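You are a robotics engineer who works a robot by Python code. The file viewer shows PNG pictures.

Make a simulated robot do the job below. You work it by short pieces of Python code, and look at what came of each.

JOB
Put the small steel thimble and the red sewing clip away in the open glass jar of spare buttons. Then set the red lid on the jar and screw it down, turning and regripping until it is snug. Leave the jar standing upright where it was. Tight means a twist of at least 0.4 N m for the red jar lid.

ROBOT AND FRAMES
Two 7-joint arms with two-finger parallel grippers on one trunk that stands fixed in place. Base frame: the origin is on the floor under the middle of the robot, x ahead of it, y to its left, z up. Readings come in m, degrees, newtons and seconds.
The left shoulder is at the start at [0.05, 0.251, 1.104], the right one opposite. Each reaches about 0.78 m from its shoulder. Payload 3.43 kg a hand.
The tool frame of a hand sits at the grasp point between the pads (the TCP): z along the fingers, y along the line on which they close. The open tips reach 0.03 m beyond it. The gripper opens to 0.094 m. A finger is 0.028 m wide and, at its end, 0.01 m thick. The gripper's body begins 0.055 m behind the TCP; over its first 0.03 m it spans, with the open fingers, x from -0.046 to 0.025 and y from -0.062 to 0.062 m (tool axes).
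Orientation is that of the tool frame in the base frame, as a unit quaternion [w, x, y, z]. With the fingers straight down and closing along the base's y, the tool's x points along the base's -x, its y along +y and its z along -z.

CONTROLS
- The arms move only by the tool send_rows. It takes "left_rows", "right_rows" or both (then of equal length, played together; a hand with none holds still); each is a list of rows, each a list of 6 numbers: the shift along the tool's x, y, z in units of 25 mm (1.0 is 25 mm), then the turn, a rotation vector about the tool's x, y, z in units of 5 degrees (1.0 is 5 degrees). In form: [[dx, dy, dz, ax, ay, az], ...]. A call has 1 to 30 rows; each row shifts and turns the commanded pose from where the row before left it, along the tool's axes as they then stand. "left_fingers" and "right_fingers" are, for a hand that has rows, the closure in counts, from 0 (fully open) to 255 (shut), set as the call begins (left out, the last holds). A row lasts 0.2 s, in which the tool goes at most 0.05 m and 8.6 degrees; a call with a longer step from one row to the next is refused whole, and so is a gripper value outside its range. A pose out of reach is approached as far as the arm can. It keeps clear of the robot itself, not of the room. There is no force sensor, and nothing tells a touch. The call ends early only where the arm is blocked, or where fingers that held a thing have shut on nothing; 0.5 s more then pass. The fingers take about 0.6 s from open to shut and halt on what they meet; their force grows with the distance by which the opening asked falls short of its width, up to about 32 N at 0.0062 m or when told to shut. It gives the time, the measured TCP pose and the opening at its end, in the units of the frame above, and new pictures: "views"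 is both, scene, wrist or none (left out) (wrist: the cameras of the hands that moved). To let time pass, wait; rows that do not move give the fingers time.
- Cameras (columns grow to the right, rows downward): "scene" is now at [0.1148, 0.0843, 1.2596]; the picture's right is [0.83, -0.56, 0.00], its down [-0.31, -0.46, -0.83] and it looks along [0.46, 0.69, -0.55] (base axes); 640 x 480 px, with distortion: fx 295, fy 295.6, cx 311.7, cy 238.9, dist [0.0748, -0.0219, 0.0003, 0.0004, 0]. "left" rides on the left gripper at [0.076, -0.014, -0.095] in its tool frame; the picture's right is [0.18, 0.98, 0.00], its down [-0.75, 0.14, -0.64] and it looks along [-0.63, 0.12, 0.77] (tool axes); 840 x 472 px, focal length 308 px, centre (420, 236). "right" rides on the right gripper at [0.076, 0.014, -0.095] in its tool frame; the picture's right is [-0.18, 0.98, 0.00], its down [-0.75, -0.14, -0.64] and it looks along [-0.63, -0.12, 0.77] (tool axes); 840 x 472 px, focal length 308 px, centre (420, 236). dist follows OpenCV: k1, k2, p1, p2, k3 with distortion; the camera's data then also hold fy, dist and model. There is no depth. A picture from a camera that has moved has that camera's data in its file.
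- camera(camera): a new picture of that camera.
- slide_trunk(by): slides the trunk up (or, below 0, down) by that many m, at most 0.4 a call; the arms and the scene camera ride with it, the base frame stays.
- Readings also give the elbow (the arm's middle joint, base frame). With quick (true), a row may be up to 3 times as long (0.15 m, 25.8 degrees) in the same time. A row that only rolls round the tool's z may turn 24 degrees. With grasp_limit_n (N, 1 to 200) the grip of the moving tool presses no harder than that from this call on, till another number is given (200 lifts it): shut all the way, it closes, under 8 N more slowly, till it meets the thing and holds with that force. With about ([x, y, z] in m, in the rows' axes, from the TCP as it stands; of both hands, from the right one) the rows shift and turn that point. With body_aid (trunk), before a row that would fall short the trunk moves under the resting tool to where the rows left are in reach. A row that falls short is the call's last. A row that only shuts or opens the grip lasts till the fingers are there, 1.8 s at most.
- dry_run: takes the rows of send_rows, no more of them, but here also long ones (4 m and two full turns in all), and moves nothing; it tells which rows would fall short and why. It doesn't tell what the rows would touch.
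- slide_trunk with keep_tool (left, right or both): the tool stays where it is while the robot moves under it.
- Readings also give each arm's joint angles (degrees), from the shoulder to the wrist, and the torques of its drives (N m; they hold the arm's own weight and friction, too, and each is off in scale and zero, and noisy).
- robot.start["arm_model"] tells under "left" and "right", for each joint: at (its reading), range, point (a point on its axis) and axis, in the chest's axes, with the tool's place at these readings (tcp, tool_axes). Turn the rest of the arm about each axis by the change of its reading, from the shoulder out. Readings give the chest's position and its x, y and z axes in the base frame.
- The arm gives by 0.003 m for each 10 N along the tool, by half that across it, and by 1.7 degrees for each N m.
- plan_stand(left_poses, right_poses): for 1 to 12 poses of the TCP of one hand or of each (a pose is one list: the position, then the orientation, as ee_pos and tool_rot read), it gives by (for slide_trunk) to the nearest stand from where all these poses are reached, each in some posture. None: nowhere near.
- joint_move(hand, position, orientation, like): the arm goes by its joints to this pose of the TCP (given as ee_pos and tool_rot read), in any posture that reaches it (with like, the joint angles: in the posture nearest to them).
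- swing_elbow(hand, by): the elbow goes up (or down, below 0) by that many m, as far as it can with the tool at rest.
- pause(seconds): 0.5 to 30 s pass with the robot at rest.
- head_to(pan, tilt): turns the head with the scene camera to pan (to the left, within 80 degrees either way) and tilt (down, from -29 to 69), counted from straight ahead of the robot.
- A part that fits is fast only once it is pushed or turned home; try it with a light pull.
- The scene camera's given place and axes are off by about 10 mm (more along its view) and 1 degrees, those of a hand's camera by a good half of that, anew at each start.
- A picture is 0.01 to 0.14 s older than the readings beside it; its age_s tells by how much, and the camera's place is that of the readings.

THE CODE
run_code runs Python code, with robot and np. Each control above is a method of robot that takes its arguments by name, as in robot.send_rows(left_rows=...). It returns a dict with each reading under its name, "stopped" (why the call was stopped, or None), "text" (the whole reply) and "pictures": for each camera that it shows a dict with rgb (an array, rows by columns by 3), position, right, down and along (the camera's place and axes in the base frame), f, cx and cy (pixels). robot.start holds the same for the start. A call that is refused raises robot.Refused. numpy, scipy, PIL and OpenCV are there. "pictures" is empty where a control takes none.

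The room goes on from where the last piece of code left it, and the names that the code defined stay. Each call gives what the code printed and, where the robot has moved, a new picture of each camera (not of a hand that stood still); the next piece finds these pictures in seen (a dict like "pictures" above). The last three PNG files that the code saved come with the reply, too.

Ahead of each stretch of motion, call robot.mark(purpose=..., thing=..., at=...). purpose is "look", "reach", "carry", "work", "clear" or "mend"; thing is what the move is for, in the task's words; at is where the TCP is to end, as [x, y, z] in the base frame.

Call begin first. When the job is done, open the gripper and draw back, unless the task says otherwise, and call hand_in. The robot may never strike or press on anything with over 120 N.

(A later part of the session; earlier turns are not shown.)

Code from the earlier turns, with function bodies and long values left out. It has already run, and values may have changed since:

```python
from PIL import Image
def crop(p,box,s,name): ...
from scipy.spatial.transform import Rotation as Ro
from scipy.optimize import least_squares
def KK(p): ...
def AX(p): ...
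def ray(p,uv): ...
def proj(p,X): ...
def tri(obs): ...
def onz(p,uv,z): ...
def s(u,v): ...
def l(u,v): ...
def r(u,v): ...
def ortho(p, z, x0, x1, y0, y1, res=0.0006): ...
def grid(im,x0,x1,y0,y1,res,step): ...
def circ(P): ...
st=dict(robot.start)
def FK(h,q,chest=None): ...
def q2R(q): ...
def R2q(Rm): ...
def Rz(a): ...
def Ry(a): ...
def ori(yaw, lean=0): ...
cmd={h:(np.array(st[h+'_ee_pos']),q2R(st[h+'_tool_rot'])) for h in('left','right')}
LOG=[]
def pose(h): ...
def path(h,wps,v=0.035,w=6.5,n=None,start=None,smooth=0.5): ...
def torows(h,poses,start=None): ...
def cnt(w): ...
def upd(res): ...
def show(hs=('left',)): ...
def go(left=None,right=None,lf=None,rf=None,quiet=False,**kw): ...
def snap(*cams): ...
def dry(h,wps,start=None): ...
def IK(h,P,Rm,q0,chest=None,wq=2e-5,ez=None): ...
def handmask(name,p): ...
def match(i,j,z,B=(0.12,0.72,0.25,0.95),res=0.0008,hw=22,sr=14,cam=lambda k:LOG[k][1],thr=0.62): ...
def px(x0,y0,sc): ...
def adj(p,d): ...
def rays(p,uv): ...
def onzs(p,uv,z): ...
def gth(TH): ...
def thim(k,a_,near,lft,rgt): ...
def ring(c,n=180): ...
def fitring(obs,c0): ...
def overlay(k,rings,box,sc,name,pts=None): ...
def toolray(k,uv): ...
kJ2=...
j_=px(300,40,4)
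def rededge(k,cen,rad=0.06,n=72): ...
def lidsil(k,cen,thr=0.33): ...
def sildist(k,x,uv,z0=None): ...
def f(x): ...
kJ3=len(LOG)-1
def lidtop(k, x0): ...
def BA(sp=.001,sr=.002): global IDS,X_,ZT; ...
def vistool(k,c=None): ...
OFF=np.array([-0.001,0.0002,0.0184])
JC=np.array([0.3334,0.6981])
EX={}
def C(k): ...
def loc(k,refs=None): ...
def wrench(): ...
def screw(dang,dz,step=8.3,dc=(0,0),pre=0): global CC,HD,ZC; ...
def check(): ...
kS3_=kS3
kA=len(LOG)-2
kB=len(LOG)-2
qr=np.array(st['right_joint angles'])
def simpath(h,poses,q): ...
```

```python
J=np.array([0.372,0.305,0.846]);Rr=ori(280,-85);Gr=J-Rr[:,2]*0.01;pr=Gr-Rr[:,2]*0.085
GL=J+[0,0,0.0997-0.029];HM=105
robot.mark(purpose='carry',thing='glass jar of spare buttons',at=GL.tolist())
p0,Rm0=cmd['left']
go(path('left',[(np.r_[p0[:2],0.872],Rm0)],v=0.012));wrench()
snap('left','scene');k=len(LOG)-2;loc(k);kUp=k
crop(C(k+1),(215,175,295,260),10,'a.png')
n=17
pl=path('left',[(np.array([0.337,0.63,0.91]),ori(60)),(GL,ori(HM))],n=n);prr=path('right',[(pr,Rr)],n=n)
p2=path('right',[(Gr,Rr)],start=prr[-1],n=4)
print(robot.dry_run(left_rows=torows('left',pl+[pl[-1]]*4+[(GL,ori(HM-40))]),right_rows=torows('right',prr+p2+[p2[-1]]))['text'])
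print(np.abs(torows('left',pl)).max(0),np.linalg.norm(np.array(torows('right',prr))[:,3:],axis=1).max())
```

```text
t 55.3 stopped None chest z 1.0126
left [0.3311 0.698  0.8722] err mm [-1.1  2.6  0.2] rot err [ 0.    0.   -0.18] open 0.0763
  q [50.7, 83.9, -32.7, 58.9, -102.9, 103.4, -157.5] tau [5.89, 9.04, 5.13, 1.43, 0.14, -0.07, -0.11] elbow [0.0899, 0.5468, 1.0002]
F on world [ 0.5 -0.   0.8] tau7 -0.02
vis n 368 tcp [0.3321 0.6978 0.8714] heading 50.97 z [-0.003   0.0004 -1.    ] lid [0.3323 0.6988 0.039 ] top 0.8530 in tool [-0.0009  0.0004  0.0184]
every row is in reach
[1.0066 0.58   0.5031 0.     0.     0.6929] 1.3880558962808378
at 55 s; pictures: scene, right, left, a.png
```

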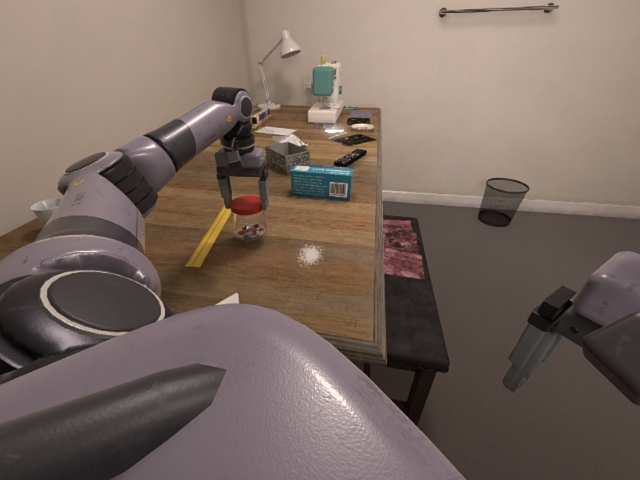

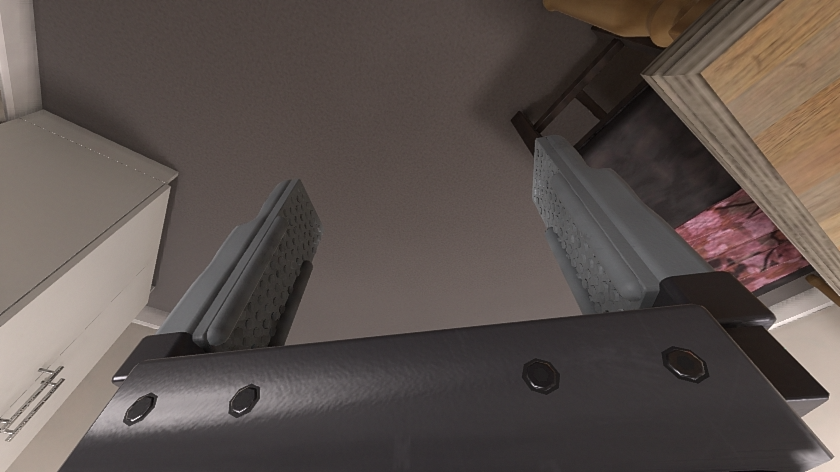

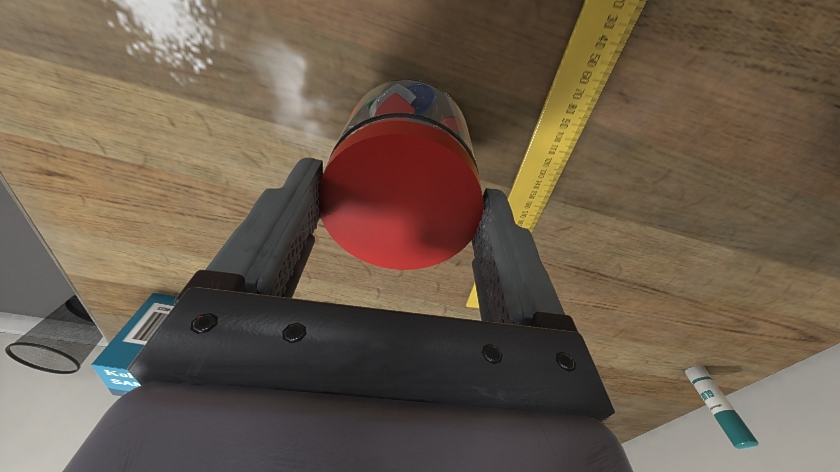

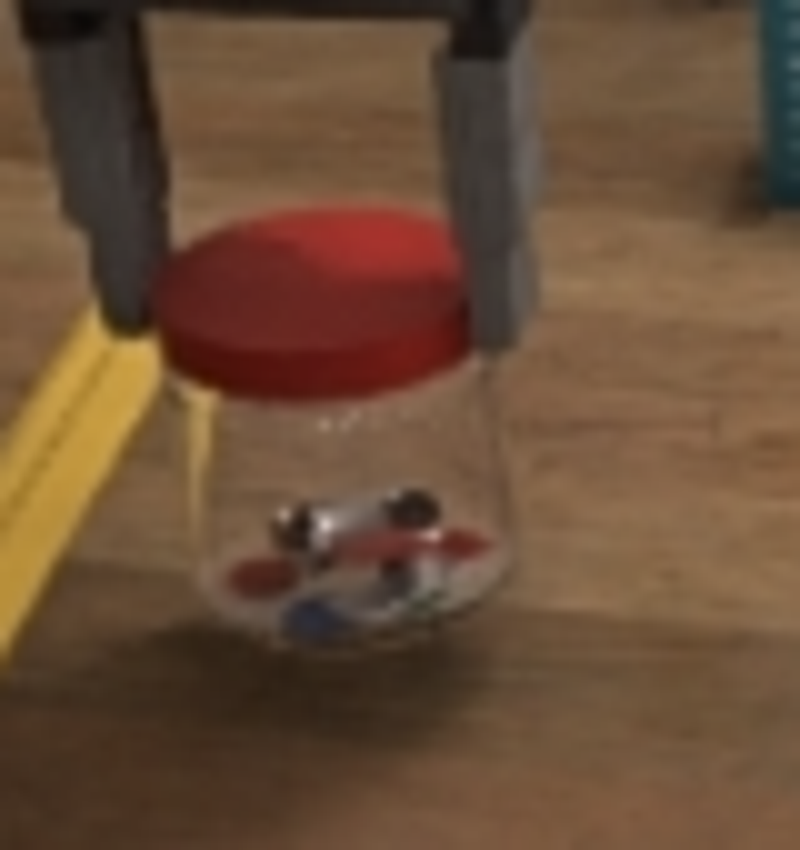

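```python
go(pl,prr,rf=0)
snap('left','right','scene');kM=len(LOG)-3
t,Rm=pose('left');jc=t+Rm@OFF
rings=[np.r_[jc,.0393],np.r_[jc[:2],jc[2]-.0245,.04],np.r_[jc[:2],jc[2]-.0813,.04]]
overlay(kM+1,rings,(260,40,600,420),3,'a.png')
tL0=np.array(st['left_joint torques']);tR0=np.array(st['right_joint torques'])
```

```text
t 59.2 stopped None chest z 1.0127
left [0.3721 0.3052 0.9183] err mm [0.1 0.2 1.6] rot err [ 0.16  0.02 -0.05] open 0.0763
  q [86.4, 64.6, -66.4, 117.2, -81.8, 108.9, -21.4] tau [8.77, 0.93, 6.11, -0.44, 0.13, -0.08, -0.13] elbow [0.1933, 0.5107, 1.0137]
right [0.3897 0.2138 0.8523] err mm [ 1.3  2.  -2. ] rot err [-0.34 -0.11  0.05] open 0.094
  q [49.5, -2.4, -63.2, 75.8, -69.8, 40.4, -65.4] tau [10.25, -5.0, 5.11, 5.35, 0.62, -0.61, -0.04] elbow [0.2842, -0.2211, 0.8281]
at 59 s; pictures: scene, right, left, a.png
```

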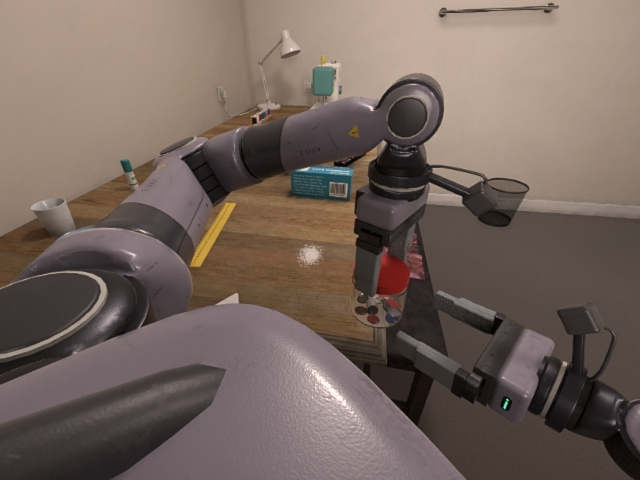

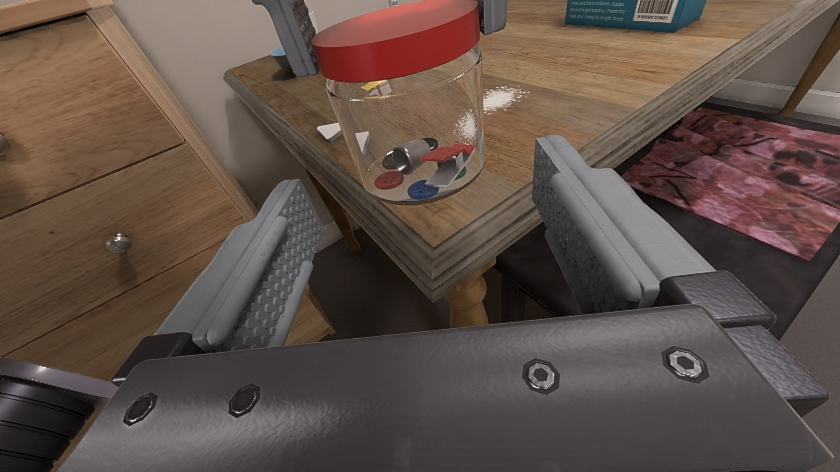

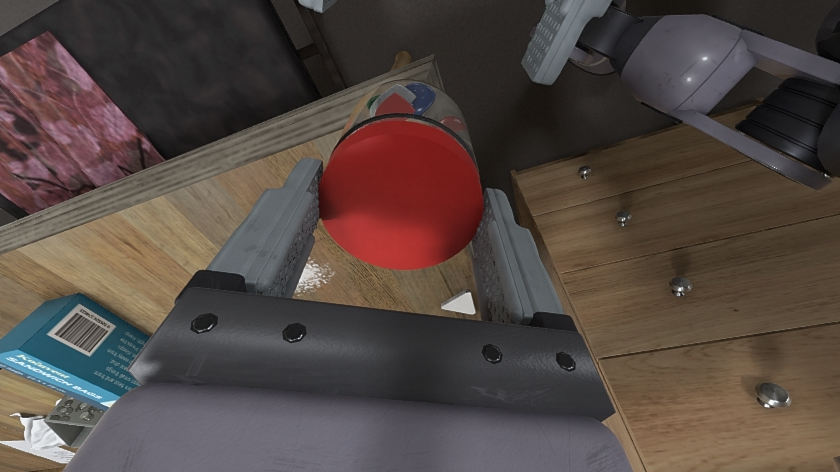

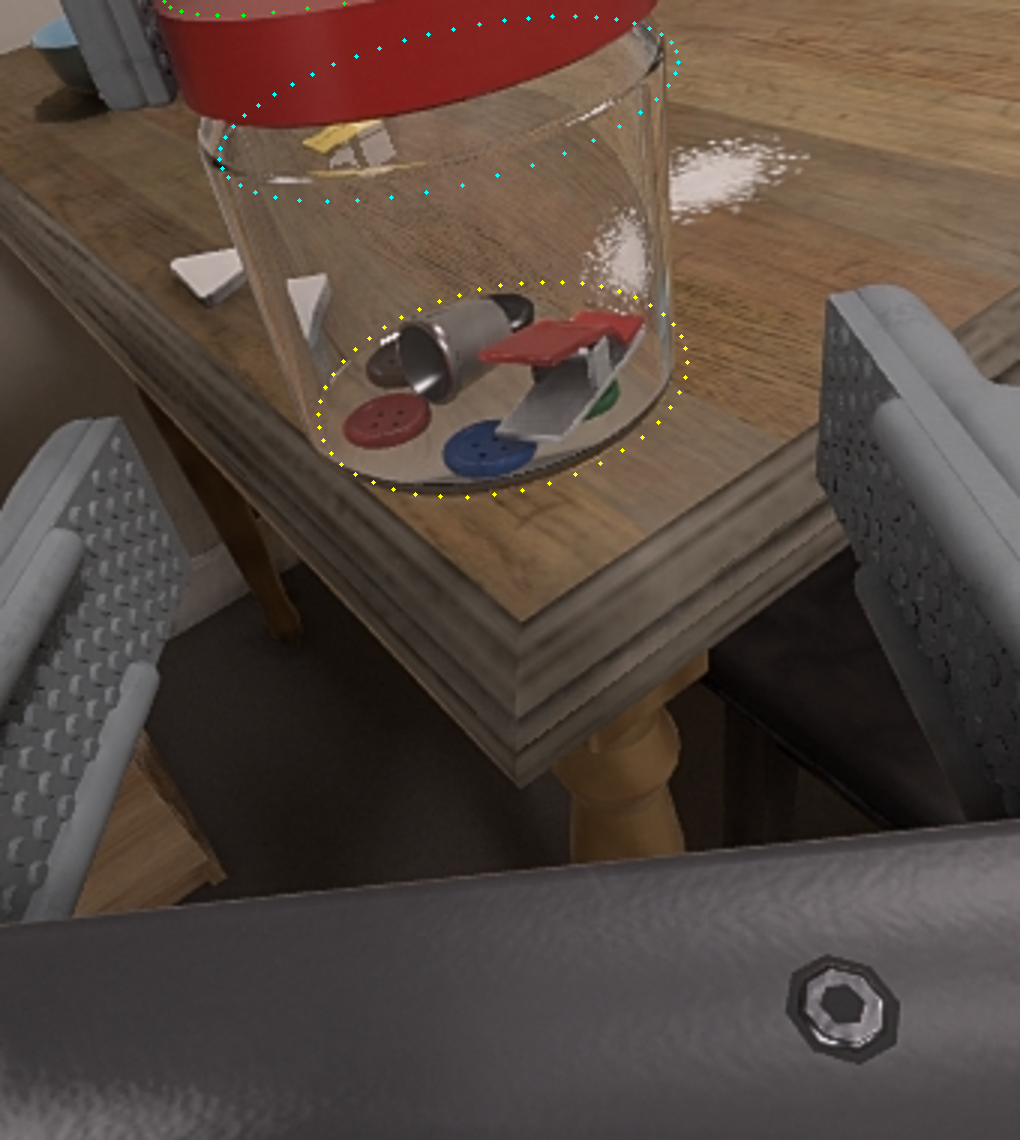

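```python
q_=px(260,40,3)
RT=[((1,-1),q_(116,418)),((-1,-1),q_(190,578)),((1,1),q_(828,296)),((-1,1),q_(816,476))]
kr=kM+1;tr=np.array(LOG[kr][2]['right_ee_pos']);RR=q2R(LOG[kr][2]['right_tool_rot'])
def f(d):
    c=adj(LOG[kr][1],X_[6:12]+d)
    return np.r_[np.concatenate([(proj(c,tr+RR@[sx*X_[19],sy*X_[20],X_[21]])[0]-uv)/.6 for (sx,sy),uv in RT]),d/np.r_[[.002]*3,[.004]*3]]
print(f(np.zeros(6))[:8]*.6);o=least_squares(f,np.zeros(6),x_scale=.001);EX[kr]=o.x;print(o.x,o.fun[:8]*.6)
P=onzs(C(kr),[q_(*a) for a in[(315,450),(370,485),(450,494),(540,476),(630,435),(673,375)]],jc[2]-.0813)
cc,rr_,e=circ(P);print(cc,rr_,e,'in tool',RR.T@(np.r_[cc,J[2]]-tr),'kin',RR.T@(np.r_[jc[:2],J[2]]-tr))
P=onzs(C(kr),[q_(*a) for a in[(200,140),(215,170),(290,182),(420,168),(580,118),(665,48)]],jc[2]-.0225)
cc,rr_,e=circ(P);print(cc,rr_,e,'in tool',RR.T@(np.r_[cc,J[2]]-tr))
overlay(kM,[],(280,0,600,130),4,'a.png',pts=[tr+RR@[sx*X_[19],sy*X_[20],X_[21]] for (sx,sy),_ in RT])
```

```text
[ 4.5542 -3.9646  3.9122 -7.3977  3.3307 -4.1958  3.5712 -4.9035]
[ 0.0014 -0.0017  0.0011  0.0044  0.0015  0.0032] [-0.3056  1.4237 -0.1734 -2.156  -0.1323  0.5864  0.684  -0.238 ]
[0.3696 0.3125] 0.04147256691608758 0.00033972327209405725 in tool [ 0.0031 -0.0026  0.1008] kin [ 0.0025 -0.0017  0.0943]
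[0.3691 0.3159] 0.04210994471566501 0.0003693728615438158 in tool [ 0.0034 -0.0025  0.1042]
at 59 s; pictures: a.png
```

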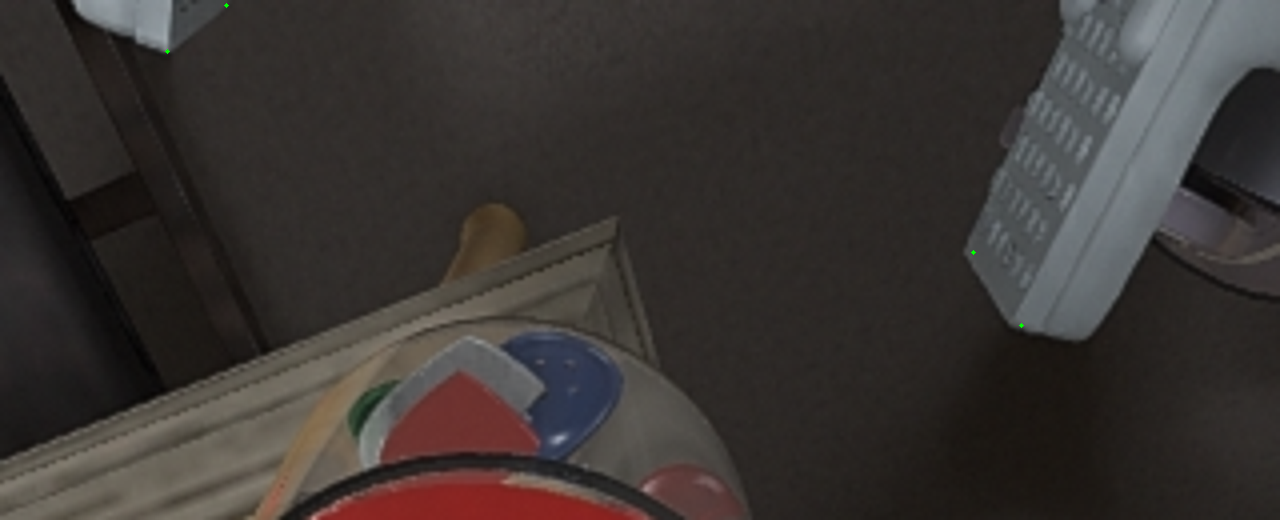

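```python
Gr=cmd['right'][0]+Rr@[0.002,-0.002,0.087]
robot.mark(purpose='reach',thing='glass jar of spare buttons',at=Gr.tolist())
go(right=path('right',[(Gr,Rr)],v=0.024));tR1=np.array(st['right_joint torques'])
t,Rm=pose('left');jc=t+Rm@OFF;tr,RR=pose('right');off=RR.T@(np.r_[jc[:2],J[2]]-tr);print(off);show()
snap('right')
if abs(off[1])<0.004 and not st['stopped']:
    go(right=[cmd['right']],rf=255);show()
snap('left','right','scene');kH=len(LOG)-3
HL0=pose('left')[1];HR0=pose('right')[1];tR2=np.array(st['right_joint torques'])
```

```text
t 61.3 stopped None chest z 1.0132
right [0.3728 0.2983 0.8478] err mm [ 1.4  1.3 -0.9] rot err [-0.29 -0.04  0.22] open 0.094
  q [58.8, -15.4, -77.3, 58.5, -48.7, 30.5, -79.0] tau [11.03, -4.76, 5.47, 4.46, 0.5, -0.4, -0.04] elbow [0.2952, -0.152, 0.8747]
[-0.001   0.0004  0.0084]
t 61.3 stopped None chest z 1.0132
left [0.3722 0.3055 0.9183] err mm [0.2 0.5 1.6] rot err [ 0.16  0.02 -0.05] open 0.0763
  q [86.3, 64.7, -66.4, 117.2, -81.9, 108.8, -21.5] tau [8.99, 0.86, 5.86, -0.46, 0.07, -0.04, -0.1] elbow [0.1933, 0.5107, 1.0137]
t 62.3 stopped None chest z 1.0132
right [0.3726 0.2983 0.8475] err mm [ 1.2  1.3 -1.2] rot err [-0.29 -0.04  0.22] open 0.081
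  q [58.8, -15.4, -77.3, 58.6, -48.7, 30.5, -79.0] tau [10.55, -4.81, 5.45, 4.18, 0.43, -0.44, -0.06] elbow [0.2952, -0.152, 0.8747]
t 62.3 stopped None chest z 1.0132
left [0.3723 0.3057 0.9183] err mm [0.3 0.7 1.6] rot err [ 0.16  0.02 -0.05] open 0.0763
  q [86.3, 64.7, -66.4, 117.2, -82.0, 108.8, -21.5] tau [9.01, 0.47, 5.7, -0.29, 0.25, 0.02, -0.12] elbow [0.1933, 0.5107, 1.0137]
at 62 s; pictures: scene, right
```

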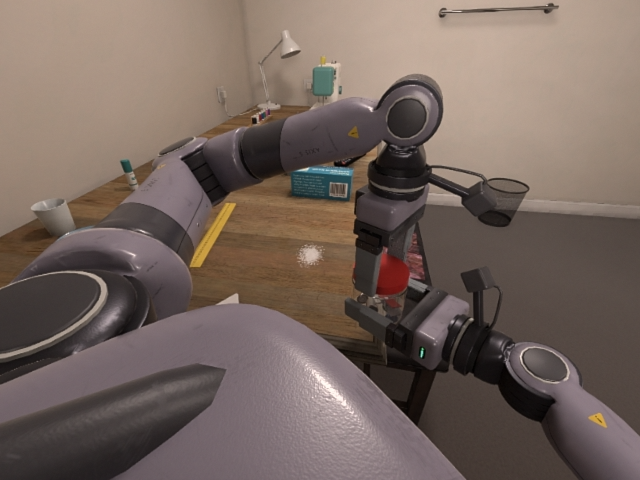

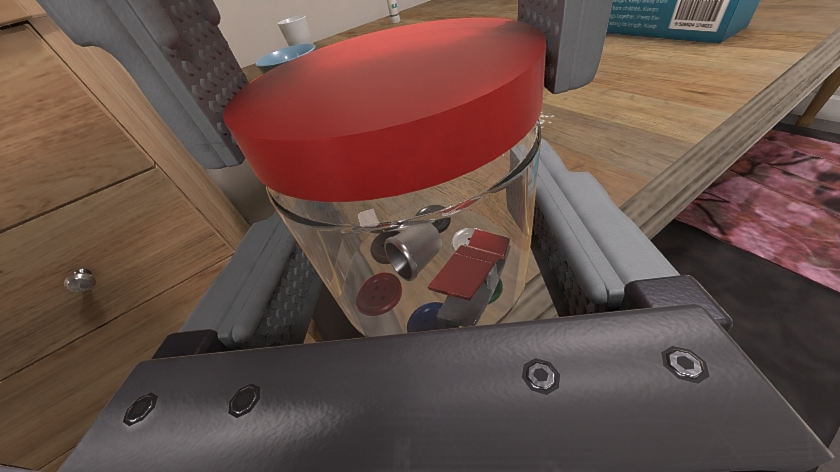

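```python
CC=cmd['left'][0][:2]+(cmd['left'][1]@OFF)[:2];HD=HM;ZC=cmd['left'][0][2]
def yaw(Ra,Rb):return np.degrees(Ro.from_matrix(Ra@Rb.T).as_rotvec()[2])
robot.mark(purpose='work',thing='red lid',at=cmd['left'][0].tolist())
for a in(10,7):
    go(screw(a,a*0.004/360,step=3.5),quiet=True);show(('left','right'))
    t7=st['left_joint torques'][6]+0.10
    print('TWIST',round(t7,2),'cmd',HD-HM,'left',yaw(pose('left')[1],HL0),'right',yaw(pose('right')[1],HR0))
    snap('left','right')
    if t7<-0.66 or st['stopped']:break
Image.fromarray(np.vstack([np.array(Image.fromarray(LOG[i][1]['rgb'][72:135,340:470].astype('uint8')).resize((780,378),Image.BICUBIC)) for i in(kH,len(LOG)-2)])).save('a.png')
```

```text
t 63.2 stopped None chest z 1.0132
left [0.3719 0.3057 0.9173] err mm [0.1 0.8 0.7] rot err [-0.15 -0.17  1.65] open 0.0763
  q [85.7, 64.8, -65.8, 117.2, -82.2, 108.7, -30.0] tau [8.26, -0.17, 5.27, 1.13, 1.0, 0.2, -0.87] elbow [0.1933, 0.5138, 1.0102]
right [0.373  0.2984 0.8454] err mm [ 1.6  1.4 -3.3] rot err [-0.52 -0.01 -1.39] open 0.081
  q [58.9, -15.0, -78.1, 59.8, -49.2, 28.2, -77.7] tau [11.84, -4.96, 6.32, 4.52, 0.62, -0.16, -0.1] elbow [0.2922, -0.1557, 0.8736]
TWIST -0.77 cmd -10 left -8.306590004987282 right -1.6126755032076792
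at 63 s; pictures: scene, left, a.png
```

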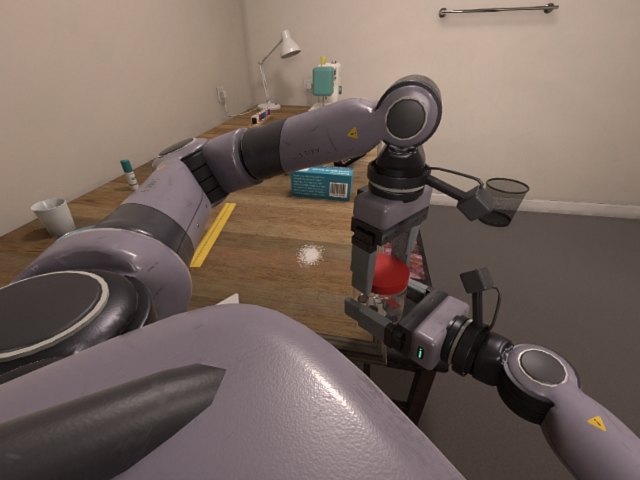

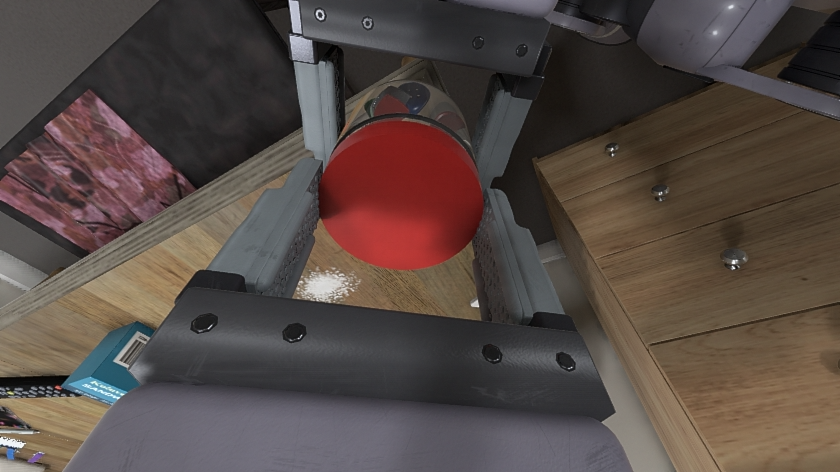

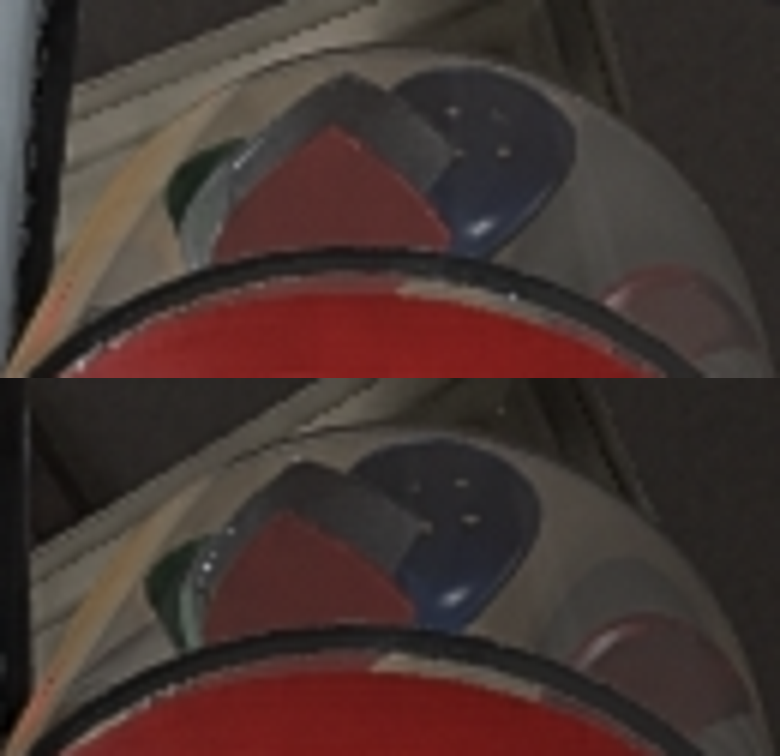

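```python
def az(P,c):return np.degrees(np.arctan2(P[1]-c[1],P[0]-c[0]))
b0,r0=onz(C(kJ2),j_(556,390),ZT+.006),onz(C(kJ3),j_(437,469),ZT+.006)
b1,r1=onz(C(kr),q_(490,445),jc[2]-.075),onz(C(kr),q_(387,417),jc[2]-.075)
rot=(az(b1,r1)-az(b0,r0)+180)%360-180;HF=HM-6.7-rot;print('jar yaw at meeting',rot,'final heading',HF)
robot.mark(purpose='clear',thing='glass jar of spare buttons',at=(Gr-Rr[:,2]*0.13).tolist())
go(right=[cmd['right']],rf=0)
if st['right_opening']>0.092 and 80<HF<130:
    Rf=ori(HF);PF=np.r_[np.array([0.3334,0.6981])-(Rf@OFF)[:2]-[0,0.0018],0.8495]
    pl=path('left',[(GL+Rr[:,2]*[.09,.09,0],ori(97)),(np.r_[PF[:2]-[0,.03],0.895],Rf),(np.r_[PF[:2],0.862],Rf)],v=0.032)
    pl+=path('left',[(PF,Rf)],start=pl[-1],n=3)
    prr=path('right',[(Gr-Rr[:,2]*0.13,Rr)],n=8);prr+=[prr[-1]]*(len(pl)-len(prr))
    d=robot.dry_run(left_rows=torows('left',pl),right_rows=torows('right',prr))['text'];print(len(pl),d)
    if d.startswith('every'):
        robot.mark(purpose='carry',thing='glass jar of spare buttons',at=PF.tolist())
        go(pl,prr);kS3=kS3_;ZC=PF[2];HD=HF;check()
```

```text
jar yaw at meeting 4.294394292893685 final heading 94.00560570710631
t 64.0 stopped None chest z 1.0132
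right [0.3733 0.2988 0.8469] err mm [ 1.9  1.8 -1.8] rot err [-0.64  0.05  0.22] open 0.094
  q [59.0, -15.4, -77.3, 58.5, -48.6, 30.6, -78.8] tau [10.18, -5.63, 6.14, 4.17, 0.59, -0.27, -0.13] elbow [0.295, -0.1518, 0.8735]
17 every row is in reach
t 67.6 stopped None chest z 1.0133
left [0.3328 0.6968 0.8522] err mm [-0.9  1.5  2.7] rot err [0.32 0.17 0.13] open 0.0763
  q [71.7, 86.3, -63.8, 59.5, -95.4, 96.2, -113.3] tau [4.76, 3.68, 4.22, 0.93, 0.19, -0.37, -0.07] elbow [0.0861, 0.5468, 1.0108]
right [0.3948 0.1709 0.8597] err mm [ 0.9  1.5 -0.3] rot err [-0.52 -0.06  0.22] open 0.094
  q [59.5, 8.6, -75.7, 82.5, -48.0, 32.8, -73.4] tau [10.81, -2.56, 6.92, 3.62, 0.54, -0.44, -0.15] elbow [0.3088, -0.2757, 0.8675]
F on world [ 2.3  0.3 -5.3] tau7 0.02
vis n 191 tcp [0.3327 0.6982 0.8505] heading 94.04 z [-0.0066  0.0046 -1.    ] lid [0.3321 0.6993 0.0392] top 0.8321 in tool [-0.001   0.0003  0.0184]
cmd z 0.8495 heading 94.0 turned 272.0
at 68 s; pictures: scene, right, left, a.png, b.png
```

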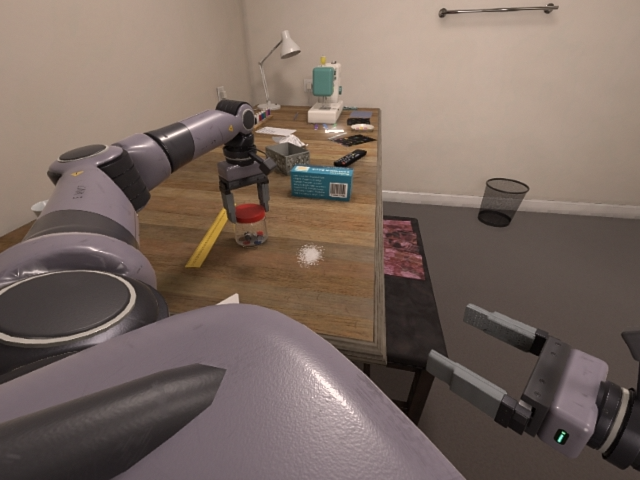

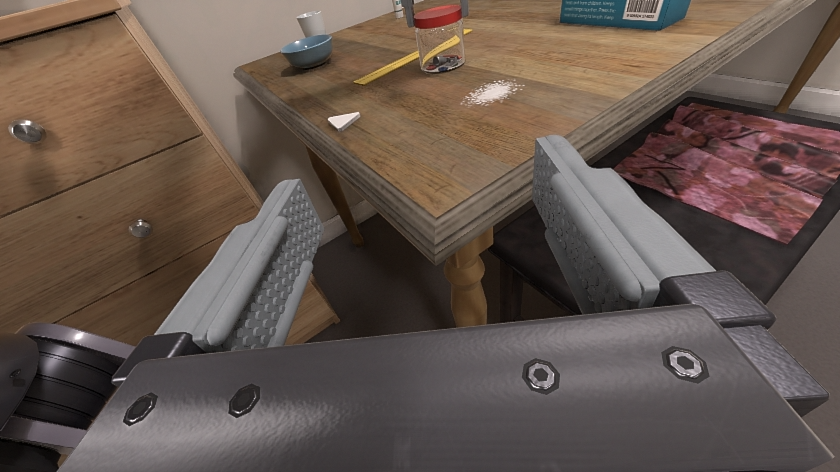

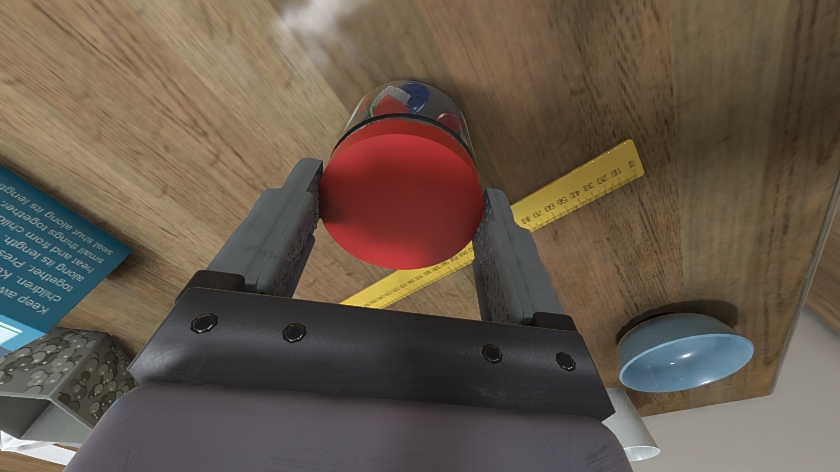

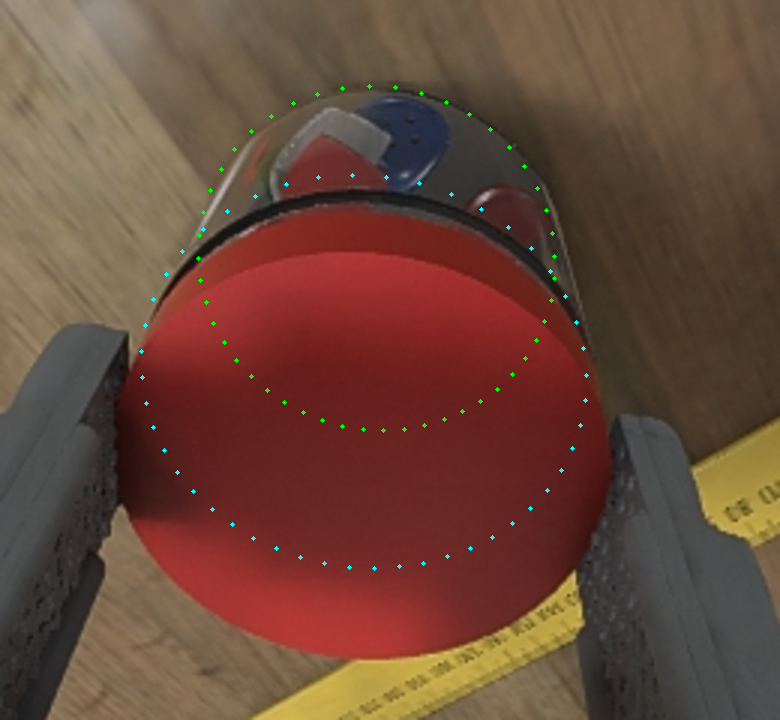

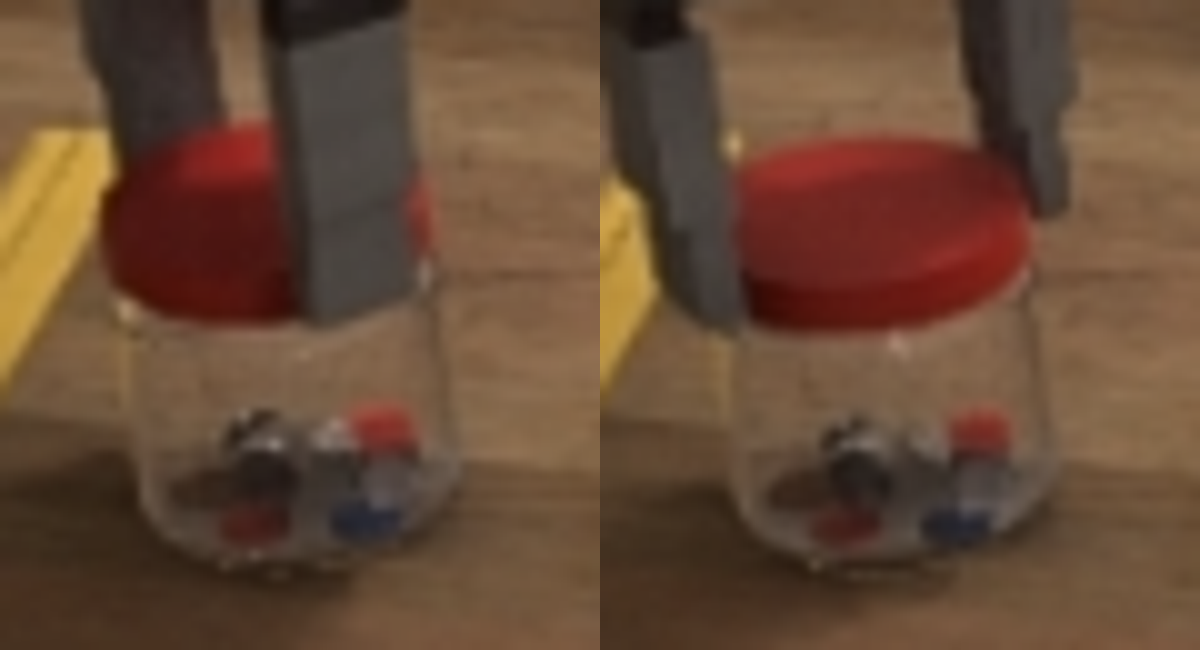

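```python
E_=np.array([0.335,0.615,0.94]);Re=ori(94,12)
pl=path('left',[(PF+[0,0,.045],Rf),(E_,Re)],v=0.03,smooth=0.4)
d=dry('left',pl);print(d,[p for p,_ in pl])
robot.mark(purpose='clear',thing='red lid',at=E_.tolist())
go([cmd['left']],lf=0)
if st['left_opening']>0.092 and d.startswith('every'):go(pl)
snap('left','right','scene');k=len(LOG)-3
u,v=proj(C(k),np.r_[JC,.8])[0].astype(int)
overlay(k,[np.r_[JC,.8318,.0393]],(u-90,max(v-90,0),u+90,v+90),4,'a.png');crop(C(k+1),(390,0,490,85),9,'b.png')
```

```text
every row is in reach [array([0.3337, 0.6953, 0.8632]), array([0.3337, 0.6926, 0.8891]), array([0.334 , 0.6746, 0.9061]), array([0.3344, 0.6508, 0.9197]), array([0.3348, 0.6269, 0.9332]), array([0.335, 0.615, 0.94 ])]
t 68.4 stopped None chest z 1.0131
left [0.3329 0.6961 0.8483] err mm [-0.8  0.8 -1.2] rot err [-0.02  0.49  0.21] open 0.094
  q [71.7, 85.9, -63.9, 59.0, -95.4, 96.4, -113.4] tau [6.11, 3.94, 4.96, 0.38, 0.16, 0.12, -0.17] elbow [0.0916, 0.548, 1.008]
t 70.1 stopped None chest z 1.0132
left [0.3338 0.6155 0.9394] err mm [-1.2  0.5 -0.6] rot err [0.26 0.3  0.19] open 0.094
  q [78.0, 89.9, -56.8, 88.5, -103.8, 111.4, -92.1] tau [5.85, 2.1, 5.88, 0.38, 0.01, 0.1, -0.14] elbow [0.0699, 0.5496, 1.0205]
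at 70 s; pictures: scene, left, a.png, b.png
```

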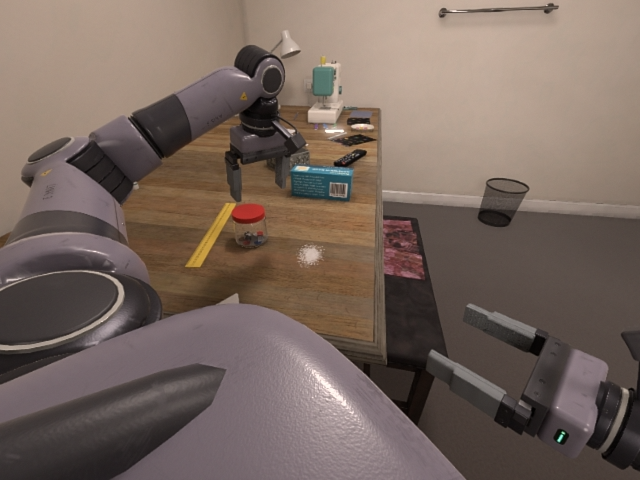

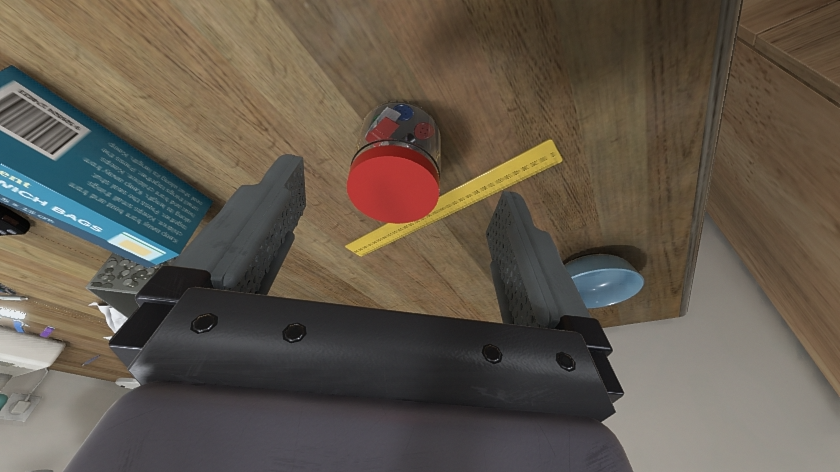

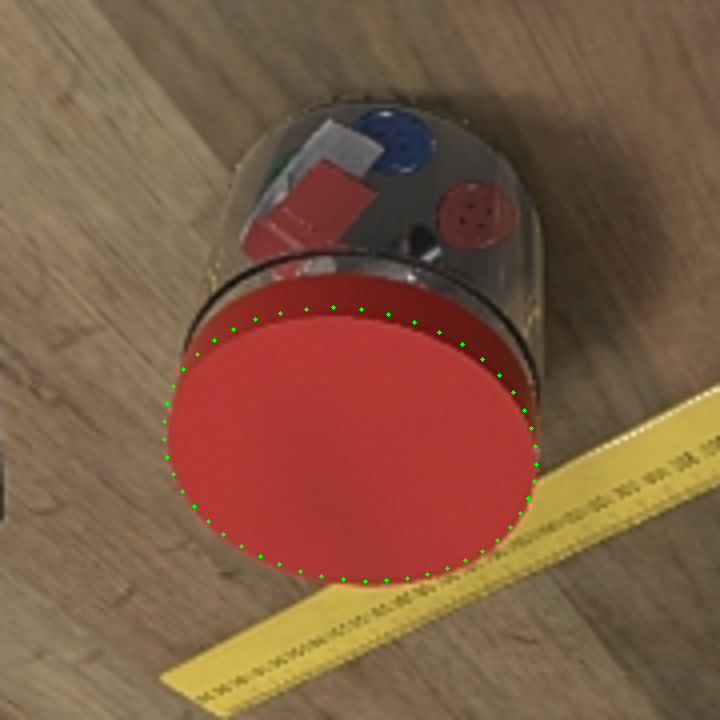

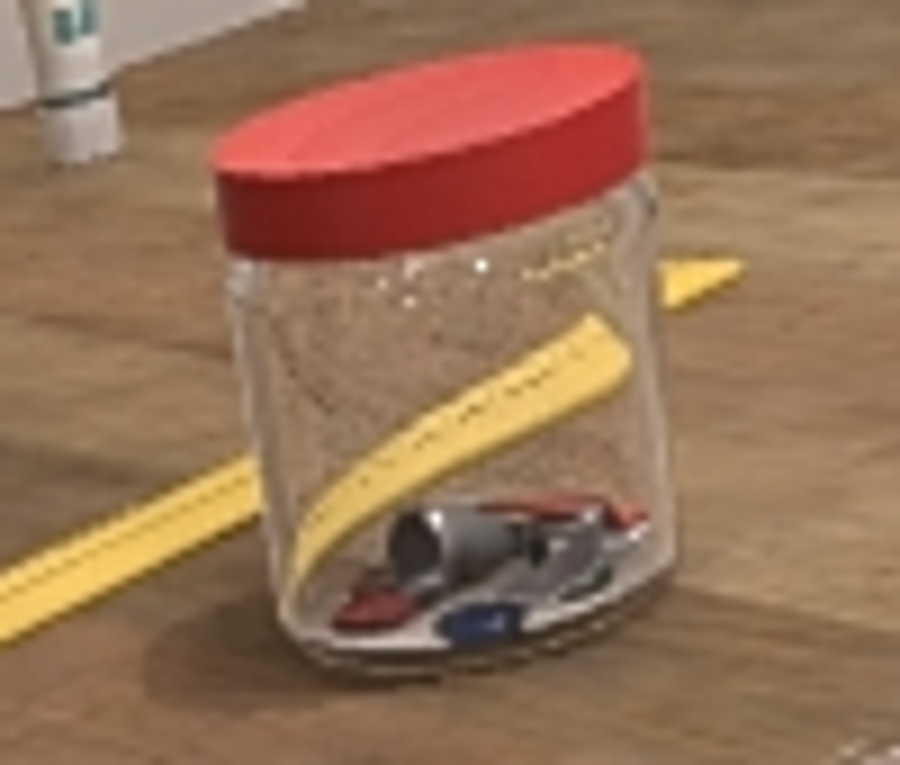

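Request:
hand_in()

```text
Handed in.
```

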